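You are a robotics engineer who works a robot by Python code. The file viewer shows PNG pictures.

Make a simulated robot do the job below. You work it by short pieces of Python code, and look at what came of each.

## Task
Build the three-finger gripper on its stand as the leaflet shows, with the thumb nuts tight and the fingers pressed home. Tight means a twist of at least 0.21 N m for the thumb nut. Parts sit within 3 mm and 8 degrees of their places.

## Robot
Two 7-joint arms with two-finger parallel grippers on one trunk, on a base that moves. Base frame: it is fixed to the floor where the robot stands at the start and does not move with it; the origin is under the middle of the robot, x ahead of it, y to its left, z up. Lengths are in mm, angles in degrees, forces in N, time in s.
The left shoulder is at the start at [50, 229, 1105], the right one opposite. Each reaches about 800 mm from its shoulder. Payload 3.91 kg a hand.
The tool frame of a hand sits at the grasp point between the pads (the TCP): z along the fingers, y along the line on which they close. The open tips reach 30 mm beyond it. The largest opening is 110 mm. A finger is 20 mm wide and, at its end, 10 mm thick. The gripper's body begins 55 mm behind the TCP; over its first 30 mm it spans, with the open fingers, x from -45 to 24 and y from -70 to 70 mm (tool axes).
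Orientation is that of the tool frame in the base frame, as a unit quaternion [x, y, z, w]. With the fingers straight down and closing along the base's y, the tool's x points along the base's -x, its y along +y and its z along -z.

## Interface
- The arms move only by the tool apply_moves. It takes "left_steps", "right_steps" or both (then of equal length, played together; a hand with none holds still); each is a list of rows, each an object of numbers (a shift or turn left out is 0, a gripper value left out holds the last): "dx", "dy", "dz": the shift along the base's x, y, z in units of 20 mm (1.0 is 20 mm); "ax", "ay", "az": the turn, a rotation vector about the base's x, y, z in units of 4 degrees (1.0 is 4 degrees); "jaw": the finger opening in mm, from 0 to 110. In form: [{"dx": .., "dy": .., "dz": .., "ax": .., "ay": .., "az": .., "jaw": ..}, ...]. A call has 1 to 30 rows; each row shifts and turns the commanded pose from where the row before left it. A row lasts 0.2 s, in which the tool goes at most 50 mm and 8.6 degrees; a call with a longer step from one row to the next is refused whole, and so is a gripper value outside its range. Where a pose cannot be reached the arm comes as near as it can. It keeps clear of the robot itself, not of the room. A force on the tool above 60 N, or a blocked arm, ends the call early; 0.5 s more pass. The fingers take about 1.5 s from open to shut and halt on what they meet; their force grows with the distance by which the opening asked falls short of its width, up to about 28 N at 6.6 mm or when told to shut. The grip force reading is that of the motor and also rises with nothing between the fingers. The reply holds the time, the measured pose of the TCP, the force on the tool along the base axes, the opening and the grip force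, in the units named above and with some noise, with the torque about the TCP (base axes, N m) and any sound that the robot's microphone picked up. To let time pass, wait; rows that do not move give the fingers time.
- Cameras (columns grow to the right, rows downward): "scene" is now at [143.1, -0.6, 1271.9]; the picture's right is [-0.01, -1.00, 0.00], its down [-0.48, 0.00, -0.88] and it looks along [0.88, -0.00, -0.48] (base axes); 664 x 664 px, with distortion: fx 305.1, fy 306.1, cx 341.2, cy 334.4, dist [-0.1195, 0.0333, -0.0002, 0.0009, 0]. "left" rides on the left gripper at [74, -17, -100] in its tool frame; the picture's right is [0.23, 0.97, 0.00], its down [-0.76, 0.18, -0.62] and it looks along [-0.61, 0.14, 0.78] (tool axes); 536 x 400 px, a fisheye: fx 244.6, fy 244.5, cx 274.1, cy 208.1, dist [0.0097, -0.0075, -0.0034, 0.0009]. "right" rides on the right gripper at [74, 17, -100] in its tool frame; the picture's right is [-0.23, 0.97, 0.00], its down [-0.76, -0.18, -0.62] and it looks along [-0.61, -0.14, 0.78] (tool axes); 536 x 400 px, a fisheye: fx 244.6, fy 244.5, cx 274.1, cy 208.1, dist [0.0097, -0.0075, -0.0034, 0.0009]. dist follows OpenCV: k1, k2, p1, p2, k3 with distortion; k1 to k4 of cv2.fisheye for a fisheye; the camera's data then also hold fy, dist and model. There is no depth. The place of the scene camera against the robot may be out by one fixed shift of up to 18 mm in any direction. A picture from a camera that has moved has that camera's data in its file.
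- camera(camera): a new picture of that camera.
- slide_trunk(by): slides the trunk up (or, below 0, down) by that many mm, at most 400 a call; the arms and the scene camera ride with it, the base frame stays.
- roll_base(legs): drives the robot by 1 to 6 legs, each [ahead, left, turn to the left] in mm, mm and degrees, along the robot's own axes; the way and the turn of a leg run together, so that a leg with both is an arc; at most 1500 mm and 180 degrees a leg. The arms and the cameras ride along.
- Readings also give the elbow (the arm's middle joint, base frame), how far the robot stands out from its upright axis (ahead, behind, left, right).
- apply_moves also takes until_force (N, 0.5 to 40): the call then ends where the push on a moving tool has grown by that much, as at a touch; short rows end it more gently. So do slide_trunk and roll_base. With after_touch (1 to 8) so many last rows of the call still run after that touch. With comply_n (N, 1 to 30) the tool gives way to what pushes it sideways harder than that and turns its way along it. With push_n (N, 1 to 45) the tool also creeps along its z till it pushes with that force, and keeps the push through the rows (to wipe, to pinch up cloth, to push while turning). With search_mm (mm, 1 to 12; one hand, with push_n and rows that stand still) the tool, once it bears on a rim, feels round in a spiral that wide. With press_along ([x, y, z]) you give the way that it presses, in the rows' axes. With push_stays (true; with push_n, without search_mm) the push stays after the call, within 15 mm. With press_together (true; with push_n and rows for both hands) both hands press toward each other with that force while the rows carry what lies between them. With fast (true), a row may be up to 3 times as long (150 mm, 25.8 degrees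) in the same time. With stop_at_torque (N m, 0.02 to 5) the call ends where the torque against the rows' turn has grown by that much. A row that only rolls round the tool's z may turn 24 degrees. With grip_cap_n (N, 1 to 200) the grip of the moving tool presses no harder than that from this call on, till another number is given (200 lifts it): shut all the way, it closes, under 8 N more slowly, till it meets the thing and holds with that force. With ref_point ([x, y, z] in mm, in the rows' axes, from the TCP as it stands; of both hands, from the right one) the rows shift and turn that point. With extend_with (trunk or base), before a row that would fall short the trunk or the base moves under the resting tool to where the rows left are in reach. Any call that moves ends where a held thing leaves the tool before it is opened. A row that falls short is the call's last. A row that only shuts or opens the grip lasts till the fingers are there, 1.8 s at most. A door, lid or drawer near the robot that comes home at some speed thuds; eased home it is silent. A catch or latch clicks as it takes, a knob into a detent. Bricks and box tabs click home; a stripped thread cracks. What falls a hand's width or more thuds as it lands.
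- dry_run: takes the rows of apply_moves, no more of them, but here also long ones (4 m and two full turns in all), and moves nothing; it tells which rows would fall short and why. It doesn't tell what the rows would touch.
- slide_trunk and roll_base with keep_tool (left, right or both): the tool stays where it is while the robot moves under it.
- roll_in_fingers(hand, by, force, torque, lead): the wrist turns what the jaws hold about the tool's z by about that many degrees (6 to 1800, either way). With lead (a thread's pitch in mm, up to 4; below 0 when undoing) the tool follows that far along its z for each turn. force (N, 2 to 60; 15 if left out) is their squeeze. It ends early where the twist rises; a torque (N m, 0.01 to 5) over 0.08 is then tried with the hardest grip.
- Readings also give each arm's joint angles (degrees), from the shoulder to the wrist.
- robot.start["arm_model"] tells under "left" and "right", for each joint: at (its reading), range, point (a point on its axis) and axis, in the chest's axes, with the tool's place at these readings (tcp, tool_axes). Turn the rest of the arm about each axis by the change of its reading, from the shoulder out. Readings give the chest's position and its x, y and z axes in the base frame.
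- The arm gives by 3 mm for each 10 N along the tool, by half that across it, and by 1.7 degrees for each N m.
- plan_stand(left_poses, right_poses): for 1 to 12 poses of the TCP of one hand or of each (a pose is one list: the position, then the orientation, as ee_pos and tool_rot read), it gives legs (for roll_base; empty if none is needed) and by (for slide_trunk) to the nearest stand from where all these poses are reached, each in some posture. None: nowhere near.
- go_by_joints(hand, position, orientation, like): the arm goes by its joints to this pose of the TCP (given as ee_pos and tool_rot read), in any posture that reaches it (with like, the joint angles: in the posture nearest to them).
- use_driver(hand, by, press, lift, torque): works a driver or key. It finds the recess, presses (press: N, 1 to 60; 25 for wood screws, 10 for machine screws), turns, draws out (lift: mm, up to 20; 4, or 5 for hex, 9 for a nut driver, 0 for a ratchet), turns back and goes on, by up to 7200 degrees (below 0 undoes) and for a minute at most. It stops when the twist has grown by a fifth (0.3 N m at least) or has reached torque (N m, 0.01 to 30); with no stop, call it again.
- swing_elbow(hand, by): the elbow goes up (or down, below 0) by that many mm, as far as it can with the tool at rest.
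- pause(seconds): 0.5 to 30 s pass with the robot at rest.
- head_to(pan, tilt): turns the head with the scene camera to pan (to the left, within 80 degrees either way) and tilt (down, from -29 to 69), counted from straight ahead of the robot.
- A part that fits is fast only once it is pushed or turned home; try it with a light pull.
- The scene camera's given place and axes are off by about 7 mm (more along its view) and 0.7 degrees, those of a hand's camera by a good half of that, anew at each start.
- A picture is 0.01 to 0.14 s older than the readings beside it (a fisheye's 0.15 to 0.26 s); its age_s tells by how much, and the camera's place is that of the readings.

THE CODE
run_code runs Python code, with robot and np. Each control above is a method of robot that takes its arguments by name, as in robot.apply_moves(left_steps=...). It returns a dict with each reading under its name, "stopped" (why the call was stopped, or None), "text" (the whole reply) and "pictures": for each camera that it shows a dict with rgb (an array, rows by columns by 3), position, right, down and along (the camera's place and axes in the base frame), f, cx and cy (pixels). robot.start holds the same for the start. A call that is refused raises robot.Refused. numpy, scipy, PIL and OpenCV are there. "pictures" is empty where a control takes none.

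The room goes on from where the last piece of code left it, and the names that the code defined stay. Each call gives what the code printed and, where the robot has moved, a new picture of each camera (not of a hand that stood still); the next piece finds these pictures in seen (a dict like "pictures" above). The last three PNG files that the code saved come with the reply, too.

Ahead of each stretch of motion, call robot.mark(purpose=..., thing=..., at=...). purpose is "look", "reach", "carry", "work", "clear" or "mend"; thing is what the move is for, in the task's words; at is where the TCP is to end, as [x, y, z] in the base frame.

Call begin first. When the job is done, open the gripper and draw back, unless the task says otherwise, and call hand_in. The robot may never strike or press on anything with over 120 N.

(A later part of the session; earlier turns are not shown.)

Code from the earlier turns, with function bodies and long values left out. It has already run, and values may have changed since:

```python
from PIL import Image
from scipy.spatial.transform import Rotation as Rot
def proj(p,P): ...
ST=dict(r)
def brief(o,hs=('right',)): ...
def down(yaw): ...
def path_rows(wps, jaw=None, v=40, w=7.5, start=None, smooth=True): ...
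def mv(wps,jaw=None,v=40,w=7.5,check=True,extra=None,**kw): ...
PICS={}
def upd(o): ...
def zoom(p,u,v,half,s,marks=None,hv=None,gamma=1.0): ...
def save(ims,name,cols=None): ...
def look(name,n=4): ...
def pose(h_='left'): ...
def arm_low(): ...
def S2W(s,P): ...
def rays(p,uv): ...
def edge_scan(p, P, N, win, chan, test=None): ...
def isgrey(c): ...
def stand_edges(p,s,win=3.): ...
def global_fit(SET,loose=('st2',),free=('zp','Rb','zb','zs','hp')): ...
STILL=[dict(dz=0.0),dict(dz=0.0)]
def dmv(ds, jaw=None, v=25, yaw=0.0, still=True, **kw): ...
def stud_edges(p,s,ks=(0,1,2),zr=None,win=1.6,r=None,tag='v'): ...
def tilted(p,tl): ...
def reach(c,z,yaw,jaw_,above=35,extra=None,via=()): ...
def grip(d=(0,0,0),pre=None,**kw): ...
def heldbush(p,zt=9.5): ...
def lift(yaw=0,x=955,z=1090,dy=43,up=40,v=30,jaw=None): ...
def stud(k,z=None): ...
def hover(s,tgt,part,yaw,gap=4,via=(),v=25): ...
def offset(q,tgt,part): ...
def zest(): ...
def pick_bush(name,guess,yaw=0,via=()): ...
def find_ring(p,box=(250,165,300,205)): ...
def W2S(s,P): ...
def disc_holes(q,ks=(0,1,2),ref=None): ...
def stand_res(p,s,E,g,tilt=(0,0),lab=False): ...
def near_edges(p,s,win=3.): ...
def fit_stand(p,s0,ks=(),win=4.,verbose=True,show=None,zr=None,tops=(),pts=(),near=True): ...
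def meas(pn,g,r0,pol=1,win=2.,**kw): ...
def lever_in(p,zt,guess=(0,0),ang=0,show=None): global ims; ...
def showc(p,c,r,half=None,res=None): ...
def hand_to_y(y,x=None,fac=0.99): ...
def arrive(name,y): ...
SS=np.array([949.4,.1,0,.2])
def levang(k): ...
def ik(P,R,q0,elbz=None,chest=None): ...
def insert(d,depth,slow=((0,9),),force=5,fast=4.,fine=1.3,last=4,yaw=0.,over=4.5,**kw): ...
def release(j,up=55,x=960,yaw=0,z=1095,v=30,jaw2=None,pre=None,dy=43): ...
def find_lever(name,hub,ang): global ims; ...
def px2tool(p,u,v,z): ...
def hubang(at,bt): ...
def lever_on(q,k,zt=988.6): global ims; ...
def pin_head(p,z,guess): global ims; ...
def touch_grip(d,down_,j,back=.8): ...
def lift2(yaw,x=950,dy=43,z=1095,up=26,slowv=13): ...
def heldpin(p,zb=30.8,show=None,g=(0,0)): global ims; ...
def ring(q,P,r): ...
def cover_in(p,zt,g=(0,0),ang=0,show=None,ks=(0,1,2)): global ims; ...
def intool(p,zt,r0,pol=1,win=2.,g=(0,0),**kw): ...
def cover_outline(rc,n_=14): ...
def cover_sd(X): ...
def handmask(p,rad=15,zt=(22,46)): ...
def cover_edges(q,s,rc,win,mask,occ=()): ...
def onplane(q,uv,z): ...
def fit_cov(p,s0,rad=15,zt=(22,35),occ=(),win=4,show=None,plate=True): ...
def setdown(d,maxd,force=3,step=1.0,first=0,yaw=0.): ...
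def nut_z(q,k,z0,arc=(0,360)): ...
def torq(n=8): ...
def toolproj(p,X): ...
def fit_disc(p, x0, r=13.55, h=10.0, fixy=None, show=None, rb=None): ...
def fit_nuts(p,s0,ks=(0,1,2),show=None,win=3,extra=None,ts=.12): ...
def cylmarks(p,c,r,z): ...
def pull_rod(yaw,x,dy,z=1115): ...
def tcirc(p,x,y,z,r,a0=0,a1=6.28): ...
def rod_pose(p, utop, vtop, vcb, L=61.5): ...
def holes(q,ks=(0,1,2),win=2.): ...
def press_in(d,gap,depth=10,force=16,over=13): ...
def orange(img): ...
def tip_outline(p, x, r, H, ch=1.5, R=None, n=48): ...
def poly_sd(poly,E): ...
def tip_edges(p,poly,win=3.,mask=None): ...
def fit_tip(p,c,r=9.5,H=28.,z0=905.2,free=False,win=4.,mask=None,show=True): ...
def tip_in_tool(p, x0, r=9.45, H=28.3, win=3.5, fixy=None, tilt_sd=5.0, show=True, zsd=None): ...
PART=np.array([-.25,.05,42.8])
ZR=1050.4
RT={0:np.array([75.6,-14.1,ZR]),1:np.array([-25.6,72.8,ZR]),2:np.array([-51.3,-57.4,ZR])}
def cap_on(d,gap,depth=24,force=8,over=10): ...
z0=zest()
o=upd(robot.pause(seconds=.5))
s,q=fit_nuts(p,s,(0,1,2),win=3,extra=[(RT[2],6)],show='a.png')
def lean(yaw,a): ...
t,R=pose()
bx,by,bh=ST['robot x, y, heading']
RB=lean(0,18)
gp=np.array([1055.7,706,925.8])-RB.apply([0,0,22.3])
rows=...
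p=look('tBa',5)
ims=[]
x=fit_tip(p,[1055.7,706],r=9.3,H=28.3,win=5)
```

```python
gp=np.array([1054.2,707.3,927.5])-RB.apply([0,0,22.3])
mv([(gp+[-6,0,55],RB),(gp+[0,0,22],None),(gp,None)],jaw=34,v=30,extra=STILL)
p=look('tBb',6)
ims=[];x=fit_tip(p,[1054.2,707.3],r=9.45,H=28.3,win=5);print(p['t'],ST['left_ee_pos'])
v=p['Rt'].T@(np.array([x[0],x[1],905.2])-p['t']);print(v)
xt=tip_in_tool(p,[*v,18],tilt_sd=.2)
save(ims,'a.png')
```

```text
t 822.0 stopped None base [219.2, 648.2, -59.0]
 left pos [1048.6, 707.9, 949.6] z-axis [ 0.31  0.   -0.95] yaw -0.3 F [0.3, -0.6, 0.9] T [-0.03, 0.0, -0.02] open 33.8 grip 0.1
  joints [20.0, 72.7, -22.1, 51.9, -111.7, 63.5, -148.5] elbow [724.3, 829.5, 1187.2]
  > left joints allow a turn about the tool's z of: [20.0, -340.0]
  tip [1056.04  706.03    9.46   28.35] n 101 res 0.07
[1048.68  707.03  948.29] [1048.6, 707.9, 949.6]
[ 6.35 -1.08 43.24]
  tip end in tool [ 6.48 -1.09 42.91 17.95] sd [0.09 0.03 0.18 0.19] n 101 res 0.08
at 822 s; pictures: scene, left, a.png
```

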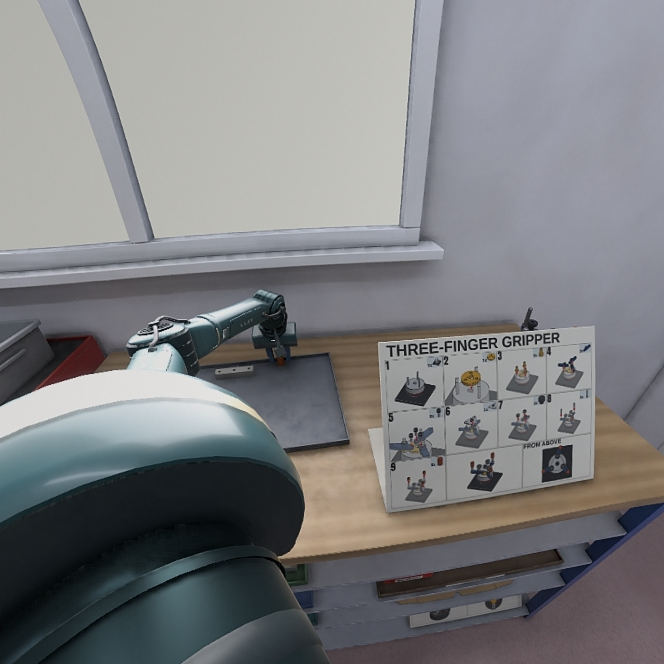

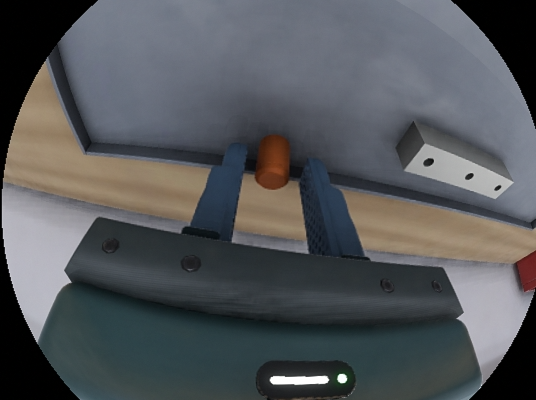

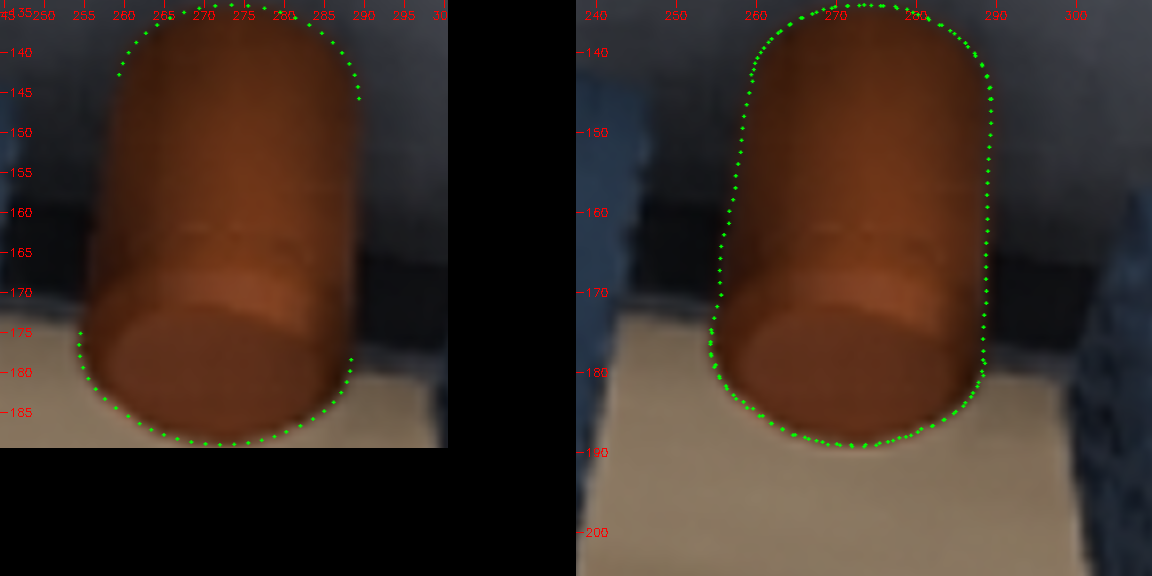

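```python
grip([0,-1.1,-.7])
robot.pause(seconds=.5)
p0=look('tBg',4)
ims=[];x0=tip_in_tool(p0,[6.2,0,42.3,18],fixy=0.03)
robot.mark(purpose='carry',thing='orange tip',at=[1018,-14,1070])
t,R=pose();bx,by,bh=ST['robot x, y, heading']
r1=[dict(dz=.2),dict(dz=.45,dx=-.02),dict(dz=.85,dx=-.1)]
r2=path_rows([(t+[-12,0,65],None),([bx+785,by+55,1124],RB)],v=34,start=(t+[-2.4,0,30],R))
tx=robot.dry_run(left_steps=r1+r2)['text'];assert tx.startswith('every row'),tx
o=upd(robot.apply_moves(left_steps=r1+r2+STILL));brief(o,('left',))
p=look('tBh',5);x=tip_in_tool(p,[*x0[:3],18],fixy=0.03)
save(ims,'a.png');arm_low()
```

```text
t 822.7 stopped None base [219.3, 648.2, -59.0]
 left pos [1048.7, 706.4, 947.4] z-axis [ 0.31  0.   -0.95] yaw -0.3 F [-0.8, 0.6, 0.0] T [-0.04, 0.04, 0.01] open 18.2 grip 27.9
  joints [20.2, 72.7, -22.2, 52.0, -111.8, 63.6, -148.4] elbow [724.3, 829.5, 1187.2]
  > left joints allow a turn about the tool's z of: [20.0, -340.0]
  tip end in tool [ 6.57  0.15 43.37 18.96] sd [0.1  0.06 0.28 0.62] n 83 res 0.11
t 825.7 stopped None base [219.3, 648.2, -59.0]
 left pos [1004.8, 704.9, 1122.4] z-axis [ 0.31  0.   -0.95] yaw -0.3 F [-0.1, 0.4, -0.1] T [-0.02, 0.01, -0.02] open 17.6 grip 28.4
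  joints [11.9, 104.9, -26.8, 76.6, -84.5, 66.2, -137.3] elbow [705.4, 875.8, 1350.9]
  > left joints allow a turn about the tool's z of: [30.0, -360.0]
  tip end in tool [ 6.61  0.07 42.94 18.49] sd [0.1  0.05 0.27 0.58] n 69 res 0.09
  arm centre line to leaflet top edge 178 shoulder [ 443.85  723.77 1277.4 ] elbow [ 704.73  875.83 1350.53] wrist [ 946.36  703.18 1303.36]
at 826 s; pictures: scene, left, a.png
```

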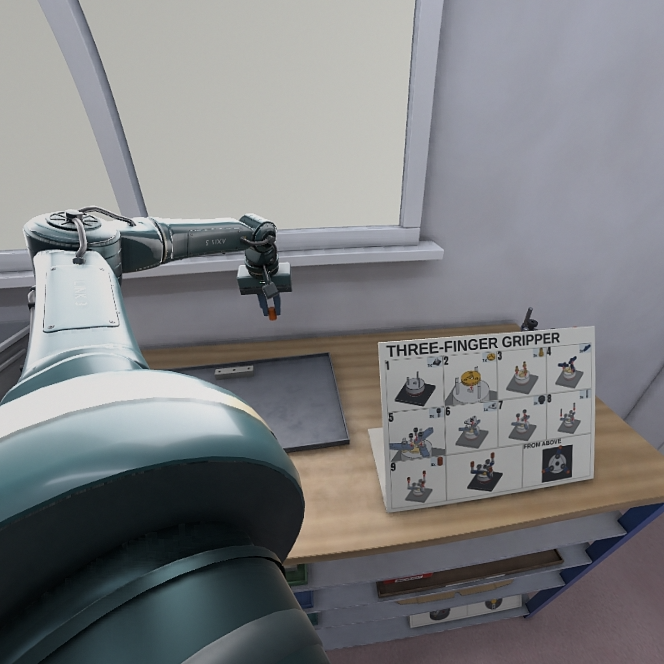

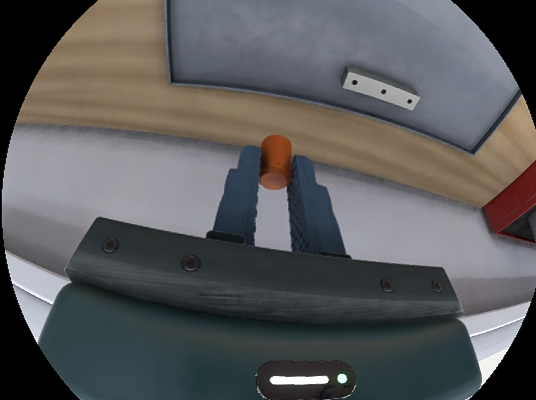

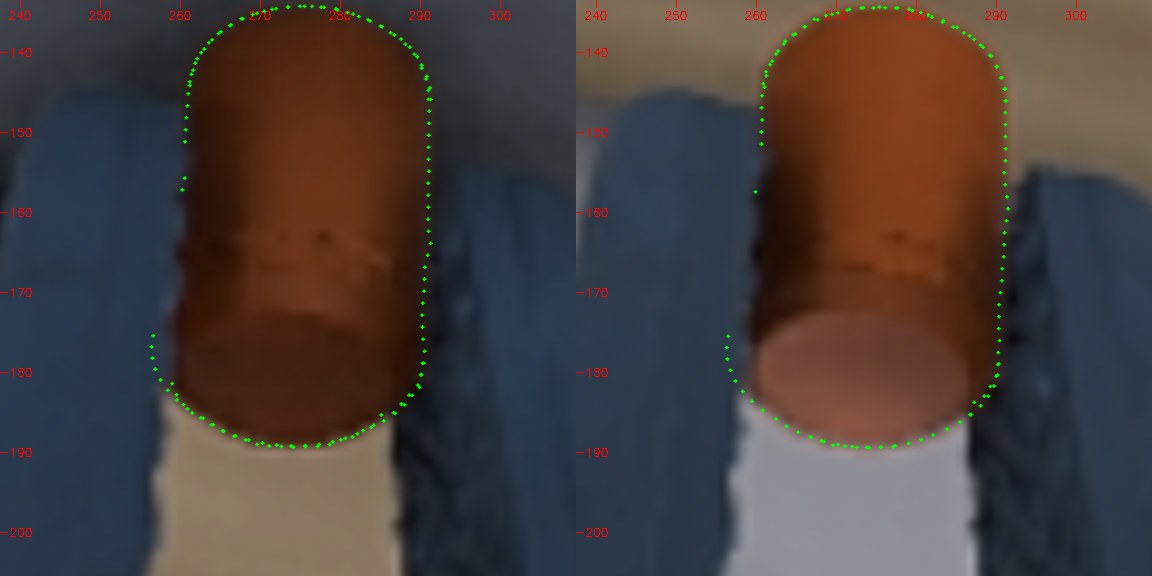

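```python
PART=np.array([6.65,.05,42.7])
hand_to_y(-14,x=222)
robot.pause(seconds=.5)
p=look('tBs',6)
ims=[];x=tip_in_tool(p,[*PART,18],fixy=.03)
s,q=fit_nuts(p,SS,(0,1,2),win=4)
RT[0]=np.array([75.7,-14.3,ZR])
P=S2W(s,RT[0]+[0,0,20])[0]-RB.apply(PART)
t,R=pose();print(t,P)
mv([(P,RB)],v=20,extra=STILL)
p=look('tBt',6)
s,q=fit_nuts(p,s,(0,1,2),win=3,extra=[(RT[0],4.3),(RT[0]-[0,0,54],8)],show='a.png')
c=meas(q,S2W(s,RT[0])[0],4.3,pol=0,win=1.3);v=W2S(s,c)[0];print(v)
x=tip_in_tool(p,[*PART,18],fixy=.03);save(ims,'b.png')
d=offset(q,v,PART);offset(q,RT[0],PART)
```

```text
arm centre line to leaflet top edge 178 shoulder [ 443.85  723.77 1277.4 ] elbow [ 704.73  875.83 1350.53] wrist [ 946.36  703.18 1303.36]
t 829.9 stopped None base [222.4, -56.1, -59.1]
 left pos [1004.3, -6.3, 1123.8] z-axis [ 0.31 -0.   -0.95] yaw -0.1 F [0.4, 0.0, 0.4] T [0.0, -0.01, 0.0] open 17.6 grip 28.3
  joints [12.0, 104.9, -26.7, 76.5, -84.4, 66.2, -137.4] elbow [705.5, 168.5, 1350.8]
  tip end in tool [ 6.56  0.08 42.84 17.47] sd [0.1  0.06 0.28 0.56] n 81 res 0.12
  stand [948.88   0.86  -0.17   0.13] sd [0.28 0.32 0.36 0.11] tilt [-0.11 -0.03] nuts [0, 1] res [ 0.01 -0.06 -0.    0.02] {'p0': 29, 'p1': 19, 'p3': 21}
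[1004.09   -5.29 1122.81] [1017.74  -13.32 1112.89]
t 831.2 stopped None base [222.4, -56.2, -59.1]
 left pos [1020.0, -15.4, 1114.6] z-axis [ 0.31 -0.   -0.95] yaw -0.1 F [-0.5, -0.2, -0.3] T [0.01, 0.01, -0.01] open 17.6 grip 27.9
  joints [4.2, 99.0, -13.7, 71.6, -90.2, 70.1, -138.7] elbow [718.9, 158.8, 1321.6]
  > left joints allow a turn about the tool's z of: [30.0, -310.0]
  stand [946.75  -0.81   1.34   0.07] sd [0.33 0.3  0.37 0.11] tilt [-0.05  0.2 ] nuts [0, 1] res [-0.04 -0.06 -0.01  0.04] {'p0': 22, 'p1': 21, 'p3': 17}
   [1023.59  -14.89 1051.74] r 4.41 e 0.12 n 43
[  76.82  -14.18 1050.4 ]
  tip end in tool [ 6.52  0.09 43.06 17.88] sd [0.1  0.06 0.29 0.62] n 82 res 0.12
  offset to target [ -0.29   0.75 -19.99] tool yaw rel -0.31 lean [17.63 -0.21]
  offset to target [ -1.41   0.63 -19.99] tool yaw rel -0.31 lean [17.63 -0.21]
at 831 s; pictures: scene, right, left, a.png, b.png
```

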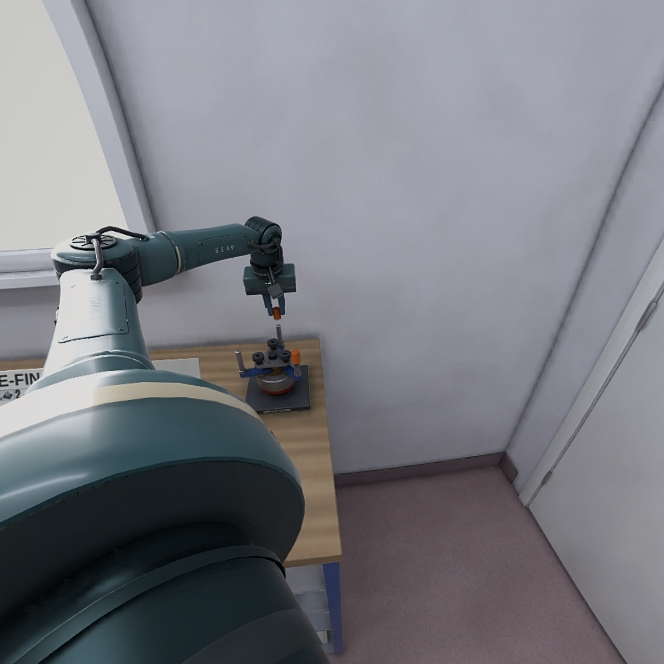

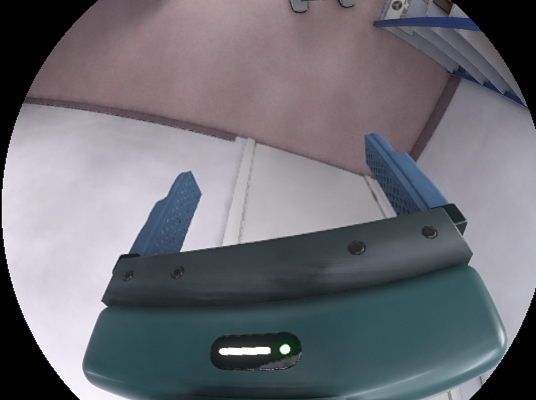

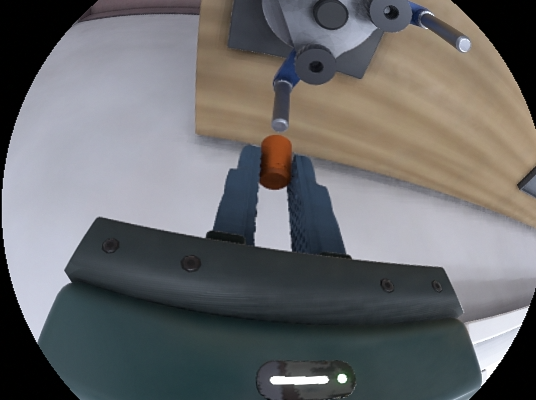

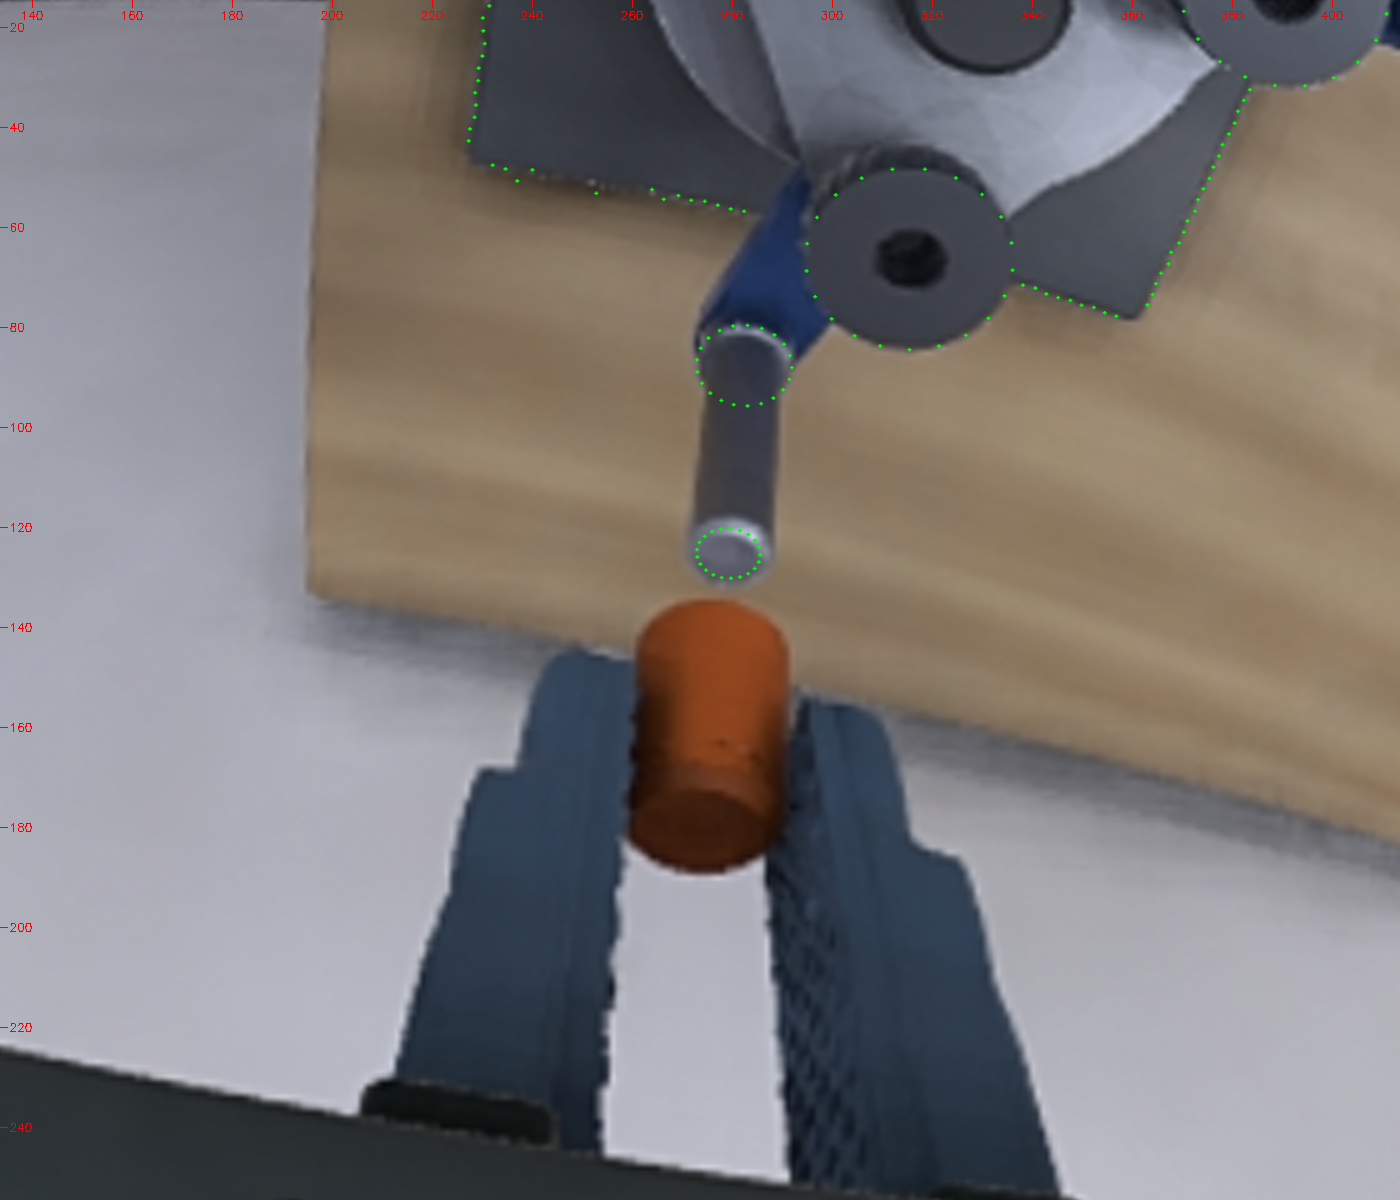

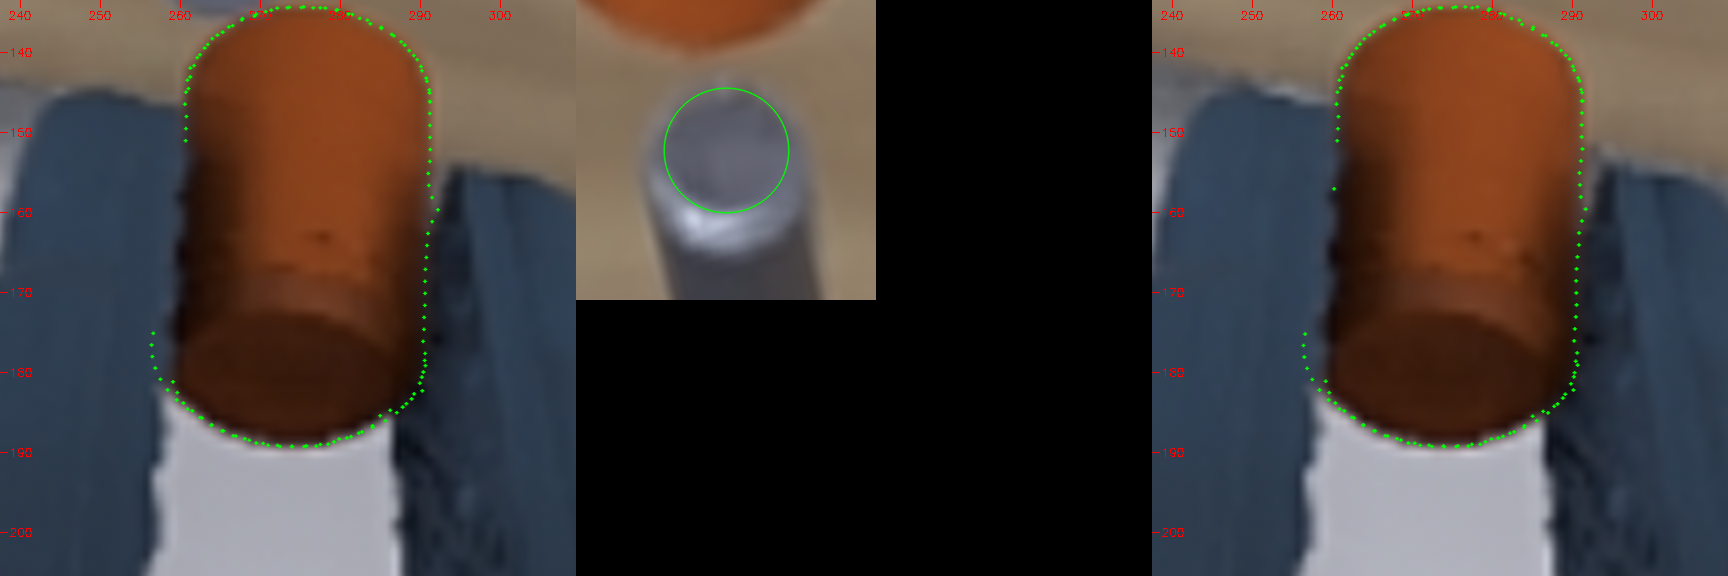

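```python
ZR=1051.3
RT={0:np.array([76.1,-14.3,ZR]),1:np.array([-25.6,72.8,ZR]),2:np.array([-51.65,-57.4,ZR])}
d=offset(q,RT[0],PART)
robot.mark(purpose='work',thing='orange tip',at=[1018.5,-14.5,1070.5])
gap=-d[2]
steps=[2,5,5,gap-15]+[1.5]*5+[2.2]*7
rows=[dict(dz=float(-a/20)) for a in steps];rows[0].update(dx=float(d[0]/20),dy=float(d[1]/20))
z0=zest();print('commanded depth',sum(steps)-gap)
o=upd(robot.apply_moves(left_steps=rows,until_force=18));brief(o,('left',));print('depth',z0-zest()-gap)
p=look('tBu',4)
s,q=fit_nuts(p,s,(0,1,2),win=3)
ims=[];x=tip_in_tool(p,[*PART,18],fixy=.03);d=offset(q,RT[0],x[:3])
```

```text
offset to target [ -1.01   0.63 -19.09] tool yaw rel -0.31 lean [17.63 -0.21]
commanded depth 19.900000000000006
t 834.7 stopped None base [222.4, -56.3, -59.1]
 left pos [1017.1, -15.0, 1074.0] z-axis [ 0.31 -0.   -0.95] yaw -0.1 F [0.0, 0.2, -1.0] T [-0.02, -0.01, 0.02] open 17.6 grip 28.0
  joints [3.8, 96.3, -17.2, 72.1, -92.0, 65.6, -137.2] elbow [716.3, 157.4, 1307.4]
  > left joints allow a turn about the tool's z of: [30.0, -310.0]
  > heard: pop
depth 21.992543549003358
  stand [950.63   0.35  -2.92   0.15] sd [0.22 0.27 0.27 0.11] tilt [-0.13  0.02] nuts [0, 1] res [-0.04 -0.05  0.02  0.01] {'p0': 27, 'p1': 17, 'p3': 19}
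  tip end in tool [ 6.67  0.05 42.9  18.08] sd [0.1  0.05 0.27 0.58] n 81 res 0.10
  offset to target [ 0.86 -0.11 18.13] tool yaw rel -0.15 lean [17.75 -0.15]
at 835 s; pictures: scene, left
```

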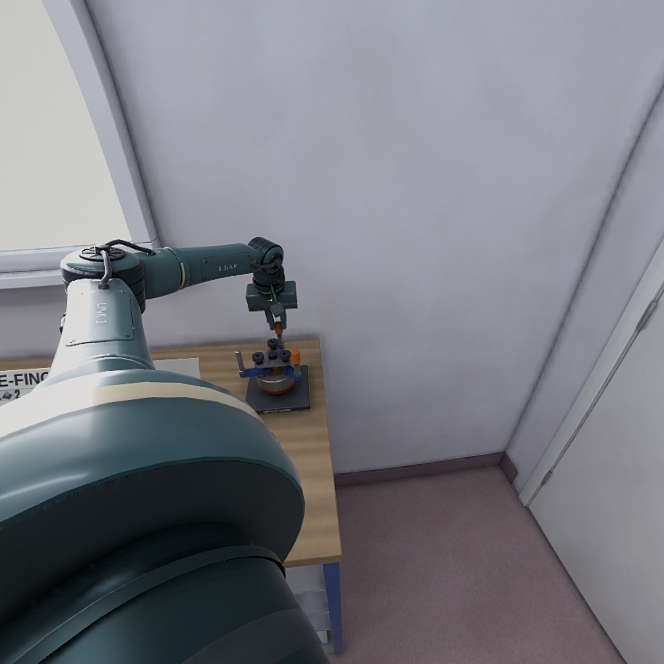

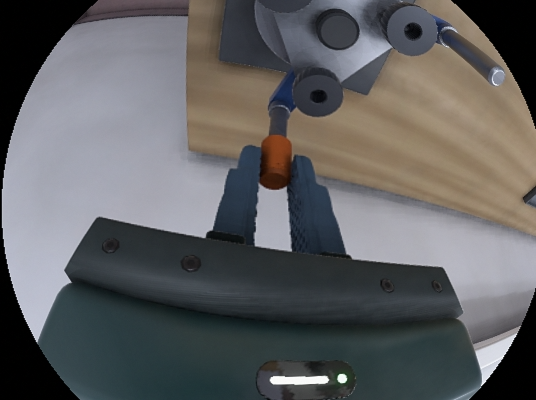

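```python
z0=zest()
o=upd(robot.apply_moves(left_steps=[dict(dz=-.09) for i in range(10)],until_force=14));brief(o,('left',));print('down',z0-zest())
o=upd(robot.pause(seconds=.5));print(o['left_mean force'],o['left_torque'])
p=look('tBv',5)
s,q=fit_nuts(p,s,(0,1,2),win=3,show='a.png',extra=[(RT[1],4.3)])
ims=[];x=tip_in_tool(p,[*PART,18],fixy=.03);d=offset(q,RT[0],x[:3])
c=meas(q,S2W(s,RT[1])[0],4.3,pol=0,win=1.3);print(W2S(s,c)[0])
```

```text
t 837.1 stopped stopped in row 9 (left hand): the force on the tool changed by as much as was asked; the commanded pose now lies on the row's line, as far along as the tool got base [222.4, -56.3, -59.1]
 left pos [1017.8, -13.4, 1069.7] z-axis [ 0.31 -0.01 -0.95] yaw -0.2 F [-0.7, 0.0, 3.0] T [-0.01, -0.02, 0.0] open 17.6 grip 28.4
  joints [3.8, 96.6, -18.3, 72.2, -91.5, 64.2, -137.1] elbow [716.3, 157.4, 1307.4]
  > left joints allow a turn about the tool's z of: [30.0, -310.0]
  > heard: snap
  > stopped in row 9 (left hand): the force on the tool changed by as much as was asked; the commanded pose now lies on the row's line, as far along as the tool got
down 4.2774691380241165
[0.46, -0.75, 3.14] [-0.03, -0.02, -0.01]
  stand [949.61   0.05   0.46   0.02] sd [0.24 0.26 0.26 0.11] tilt [-0.08 -0.39] nuts [0, 1] res [ 0.03 -0.08  0.01  0.05] {'p0': 29, 'p1': 16, 'p3': 19}
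  tip end in tool [ 6.7   0.06 42.92 18.27] sd [0.1  0.05 0.26 0.57] n 82 res 0.11
  offset to target [ 0.11 -0.45 23.63] tool yaw rel -0.02 lean [18.17 -0.53]
   [ 924.1    73.27 1051.76] r 4.61 e 0.09 n 41
[ -25.48   73.23 1051.3 ]
at 838 s; pictures: scene, a.png
```

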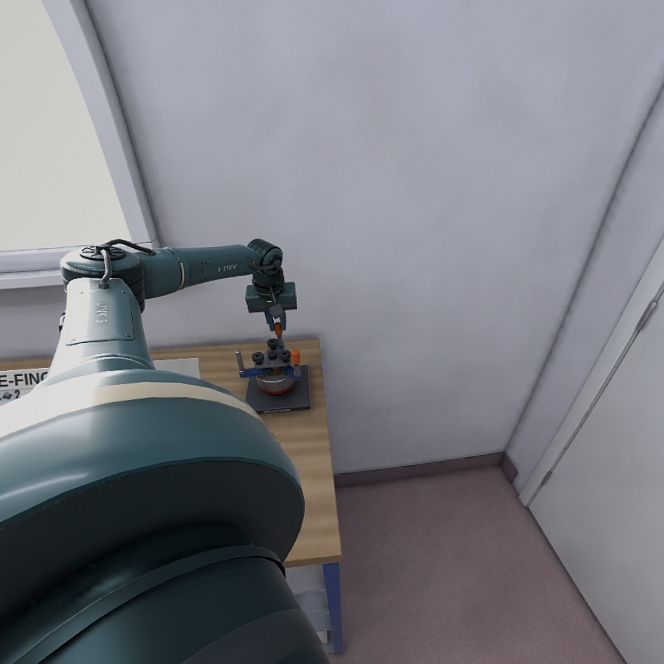

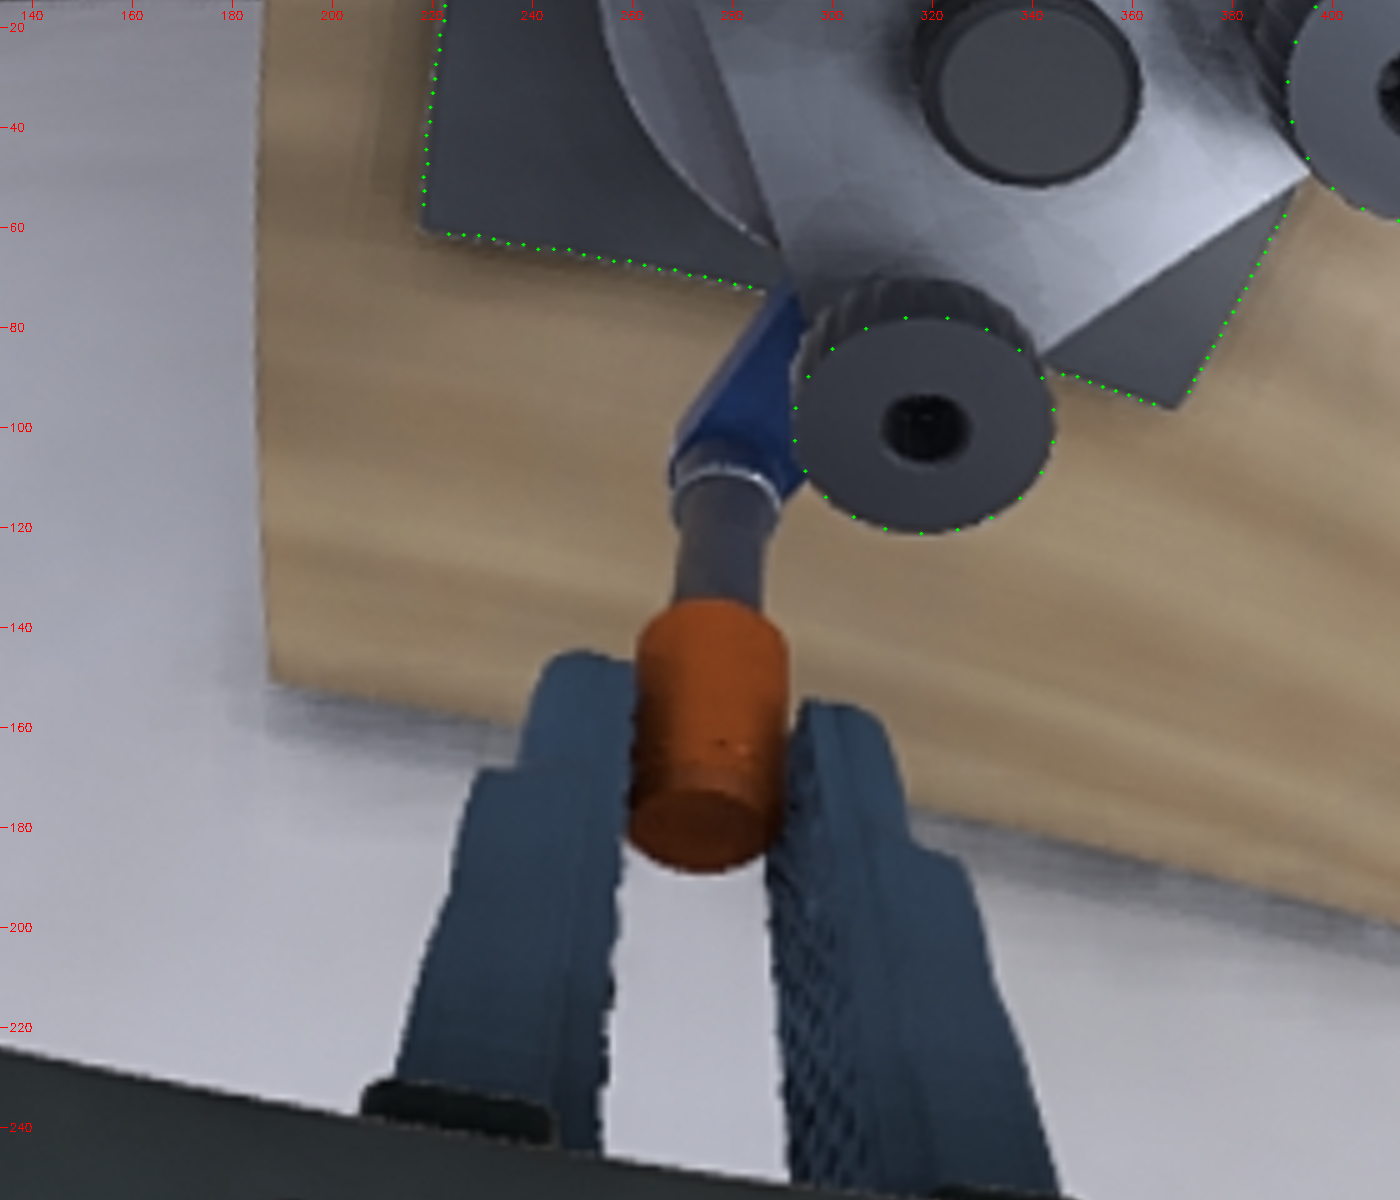

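```python
o=upd(robot.apply_moves(left_steps=[dict(dz=.1),dict(dz=.1)]+STILL));brief(o,('left',));print(o['left_mean force'])
p=look('tBw',5)
s,q=fit_nuts(p,s,(0,1,2),win=3)
ims=[];x=tip_in_tool(p,[*PART,18],fixy=.03);d=offset(q,RT[0],x[:3])
```

```text
t 838.5 stopped None base [222.4, -56.3, -59.1]
 left pos [1016.8, -13.1, 1074.0] z-axis [ 0.31 -0.01 -0.95] yaw -0.2 F [-0.2, 0.6, -0.2] T [-0.05, 0.0, 0.03] open 17.6 grip 28.4
  joints [4.0, 97.1, -18.6, 72.4, -90.8, 64.7, -137.2] elbow [717.0, 159.3, 1310.2]
  > left joints allow a turn about the tool's z of: [30.0, -310.0]
  > heard: pop
[-0.38, 0.27, -0.14]
  stand [949.61  -0.68   0.03   0.13] sd [0.21 0.24 0.25 0.1 ] tilt [-0.06  0.03] nuts [0, 1] res [-0.01 -0.03 -0.    0.01] {'p0': 28, 'p1': 17, 'p3': 20}
  tip end in tool [ 6.67  0.04 42.78 17.73] sd [0.1  0.05 0.26 0.55] n 81 res 0.10
  offset to target [ 2.2  -0.74 21.73] tool yaw rel -0.11 lean [17.64 -0.33]
at 839 s; pictures: scene
```

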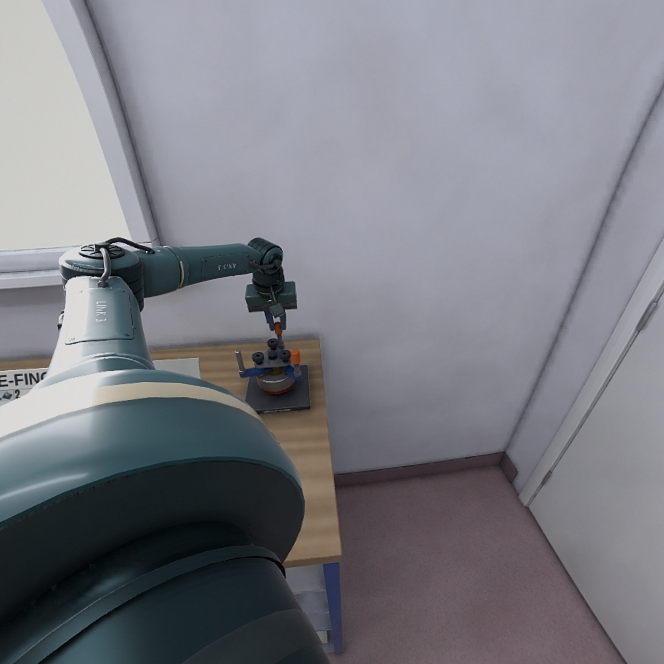

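```python
print(ST['text'])
ims=[]
for nm in ('tBt','tBu','tBv','tBw'):
    p_=PICS[nm];s_,q_=fit_nuts(p_,SS,(0,1,2),win=3)
    c0=S2W(s_,[75.9,-14.3,992])[0];uv=proj(q_,c0)[0]
    mk=np.concatenate([ring(q_,np.array([75.9,-14.3,996.8]),8),ring(q_,np.array([75.9,-14.3,988.6]),9)])
    ims.append(zoom(p_,uv[0],uv[1]+4,22,11,mk,hv=32,gamma=.7))
save(ims,'a.png')
save([zoom(PICS[nm],279,125,22,11,hv=40,gamma=.7) for nm in ('tBu','tBv','tBw')],'b.png')
```

```text
t: 838.5
left_ee_pos: [1016.8, -13.1, 1074.0]
left_tool_rot: [0.002, 0.988, -0.003, 0.156]
left_contact_force: [-0.2, 0.6, -0.2]
left_mean force: [-0.38, 0.27, -0.14]
left_torque: [-0.05, 0.0, 0.03]
left_opening: 17.6
left_grasp_force: 28.4
left_joint angles: [4.0, 97.1, -18.6, 72.4, -90.8, 64.7, -137.2]
left_elbow: [717.0, 159.3, 1310.2]
right_ee_pos: [109.5, -496.8, 1332.2]
right_tool_rot: [0.496, 0.869, 0.001, -0.001]
right_contact_force: [-0.9, 0.1, -0.1]
right_mean force: [-0.13, -0.03, -0.09]
right_torque: [0.02, 0.01, -0.02]
right_opening: 110.0
right_grasp_force: 0.0
right_joint angles: [146.5, 67.9, -107.0, 111.8, -56.0, 114.8, -131.6]
right_elbow: [-151.9, -429.2, 1385.3]
left joints allow a turn about the tool's z of: [30.0, -310.0]
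trunk travel left (down, up): [-497.0, 6.0]
robot x, y, heading: [222.4, -56.3, -59.1]
stands out: [418.0, 295.0, 741.0, 575.0]
chest position: [221.1, -58.4, 1276.3]
chest axes: [[0.5106, -0.8598, 0.0], [0.8598, 0.5106, -0.0001], [0.0001, 0.0, 1.0]]
head pan, tilt: [52.0, 32.9]
heard: pop
  stand [946.75  -0.79   1.33   0.07] sd [0.33 0.29 0.37 0.11] tilt [-0.04  0.2 ] nuts [0, 1] res [-0.03 -0.06 -0.01  0.04] {'p0': 22, 'p1': 21, 'p3': 17}
  stand [950.63   0.36  -2.91   0.15] sd [0.22 0.26 0.27 0.11] tilt [-0.13  0.02] nuts [0, 1] res [-0.04 -0.05  0.02  0.  ] {'p0': 27, 'p1': 18, 'p3': 19}
  stand [949.61   0.05   0.45   0.02] sd [0.24 0.26 0.26 0.11] tilt [-0.08 -0.39] nuts [0, 1] res [ 0.03 -0.08  0.01  0.05] {'p0': 29, 'p1': 16, 'p3': 19}
  stand [949.61  -0.68   0.02   0.13] sd [0.21 0.24 0.25 0.1 ] tilt [-0.06  0.03] nuts [0, 1] res [-0.01 -0.03 -0.    0.01] {'p0': 28, 'p1': 17, 'p3': 20}
at 839 s; pictures: a.png, b.png
```

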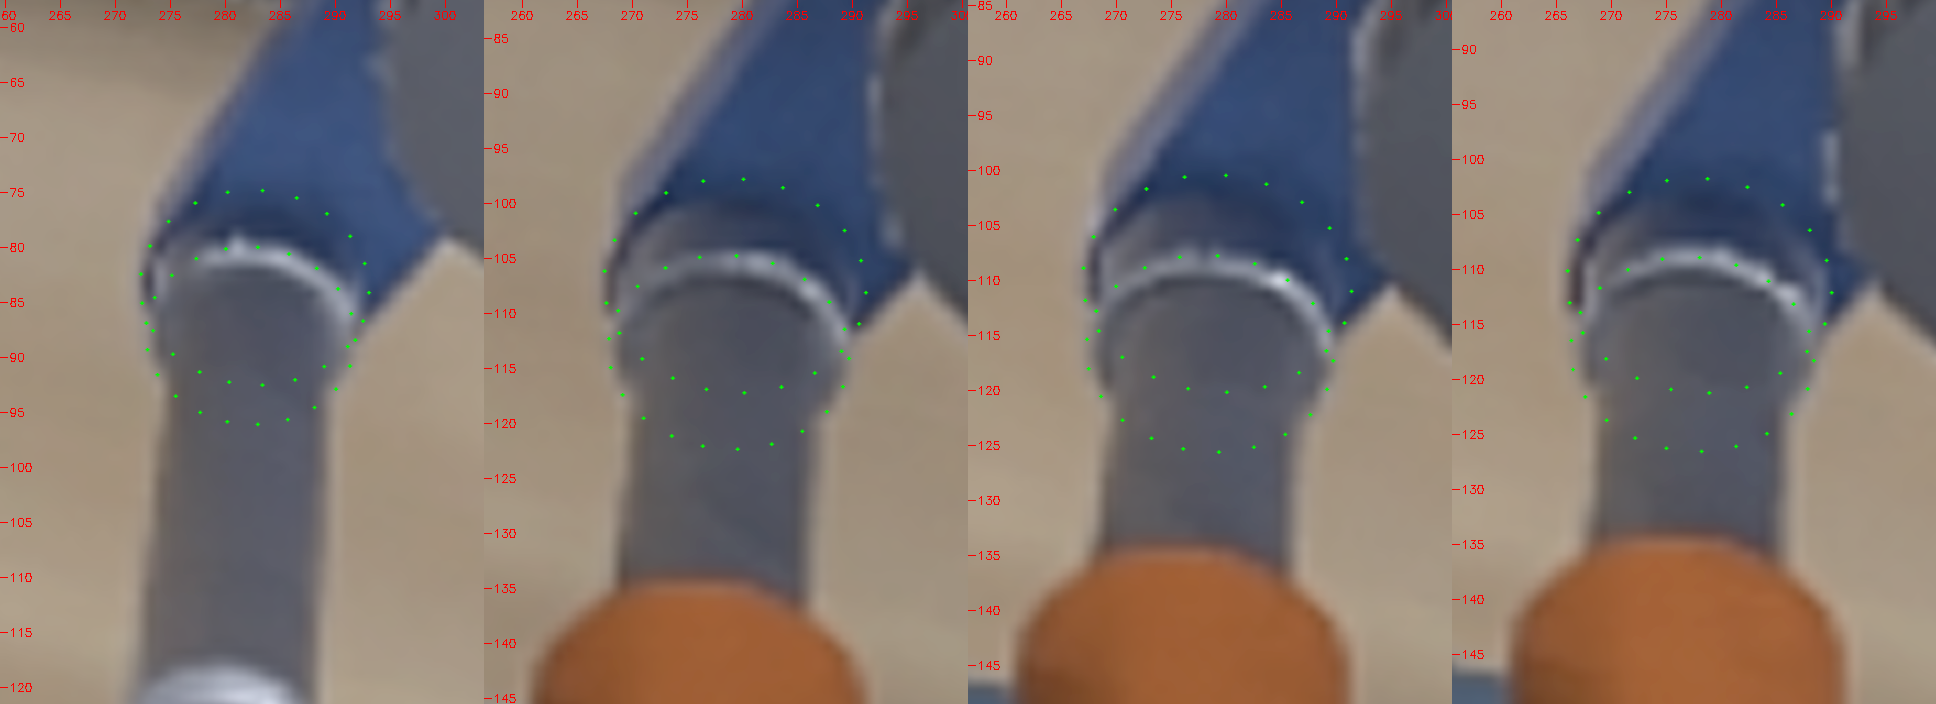

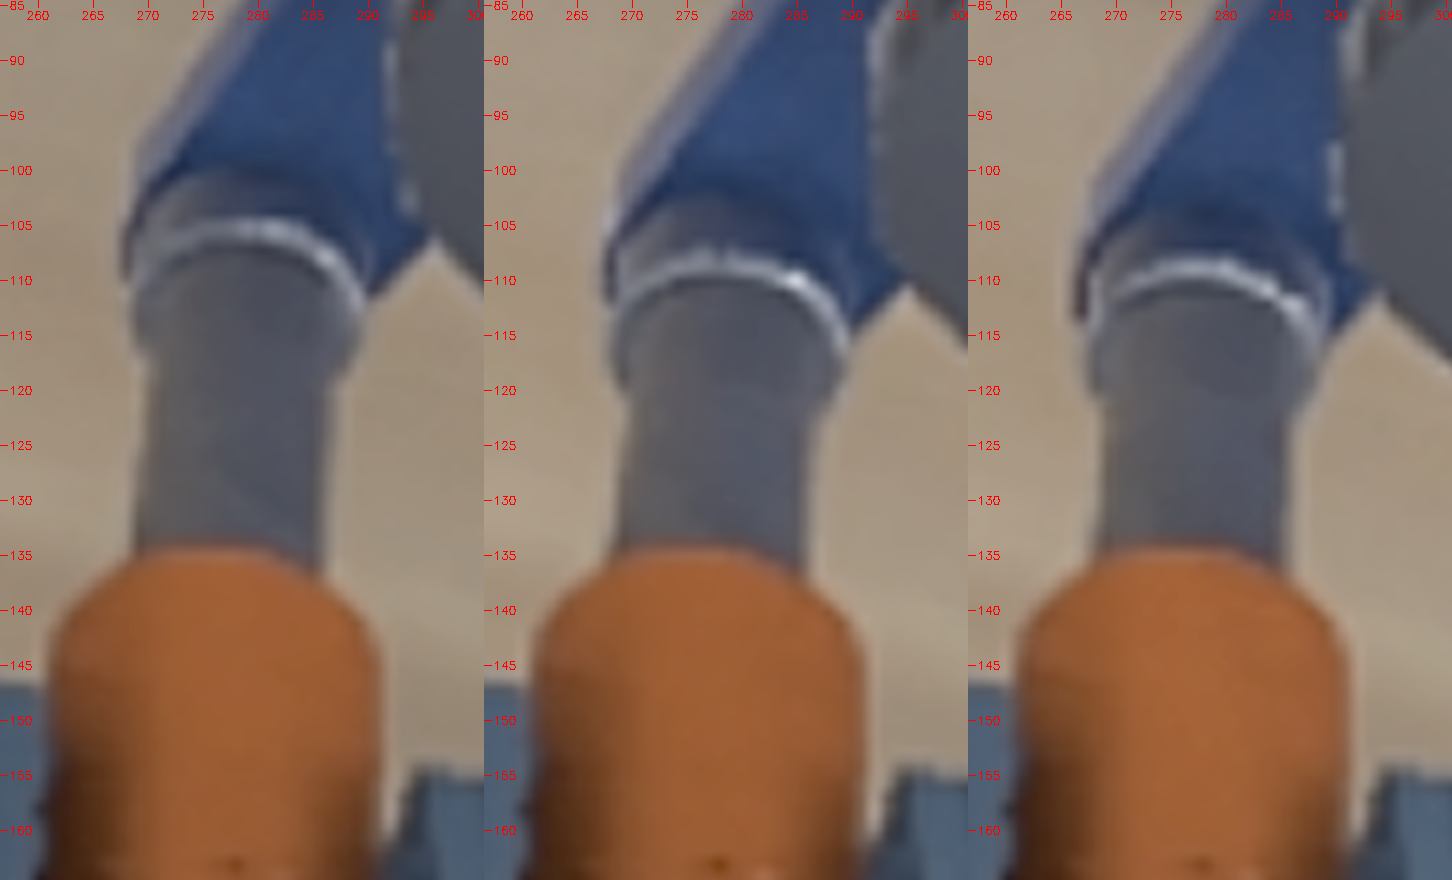

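```python
robot.mark(purpose='mend',thing='steel finger',at=[1018.5,-14.3,1070])
o=upd(robot.apply_moves(left_steps=[dict(dx=.09,dy=-.03,dz=-.02)]+STILL));brief(o,('left',));print(o['left_mean force'])
p=look('tBx',6)
s,q=fit_nuts(p,s,(0,1,2),win=3)
ims=[];x=tip_in_tool(p,[*PART,18],fixy=.03);d=offset(q,RT[0],x[:3])
save([zoom(PICS[nm],279,125,22,11,hv=40,gamma=.7) for nm in ('tBv','tBw','tBx')],'b.png')
```

```text
t 839.8 stopped None base [222.4, -56.3, -59.1]
 left pos [1019.1, -14.0, 1073.2] z-axis [ 0.31 -0.01 -0.95] yaw -0.2 F [-0.3, 0.7, 0.4] T [0.03, -0.02, 0.01] open 17.6 grip 27.7
  joints [3.3, 95.6, -15.9, 71.6, -92.5, 66.1, -137.5] elbow [718.0, 156.4, 1305.5]
  > left joints allow a turn about the tool's z of: [30.0, -310.0]
[-0.24, -0.15, -0.12]
  stand [948.55  -0.18   0.37   0.13] sd [0.21 0.28 0.25 0.11] tilt [-0.12 -0.01] nuts [0, 1] res [ 0.01 -0.09 -0.01  0.04] {'p0': 29, 'p1': 17, 'p3': 19}
  tip end in tool [ 6.67  0.05 42.9  18.09] sd [0.1  0.05 0.27 0.58] n 81 res 0.11
  offset to target [-0.38 -0.35 21.81] tool yaw rel -0.09 lean [17.63 -0.34]
at 840 s; pictures: scene, b.png
```

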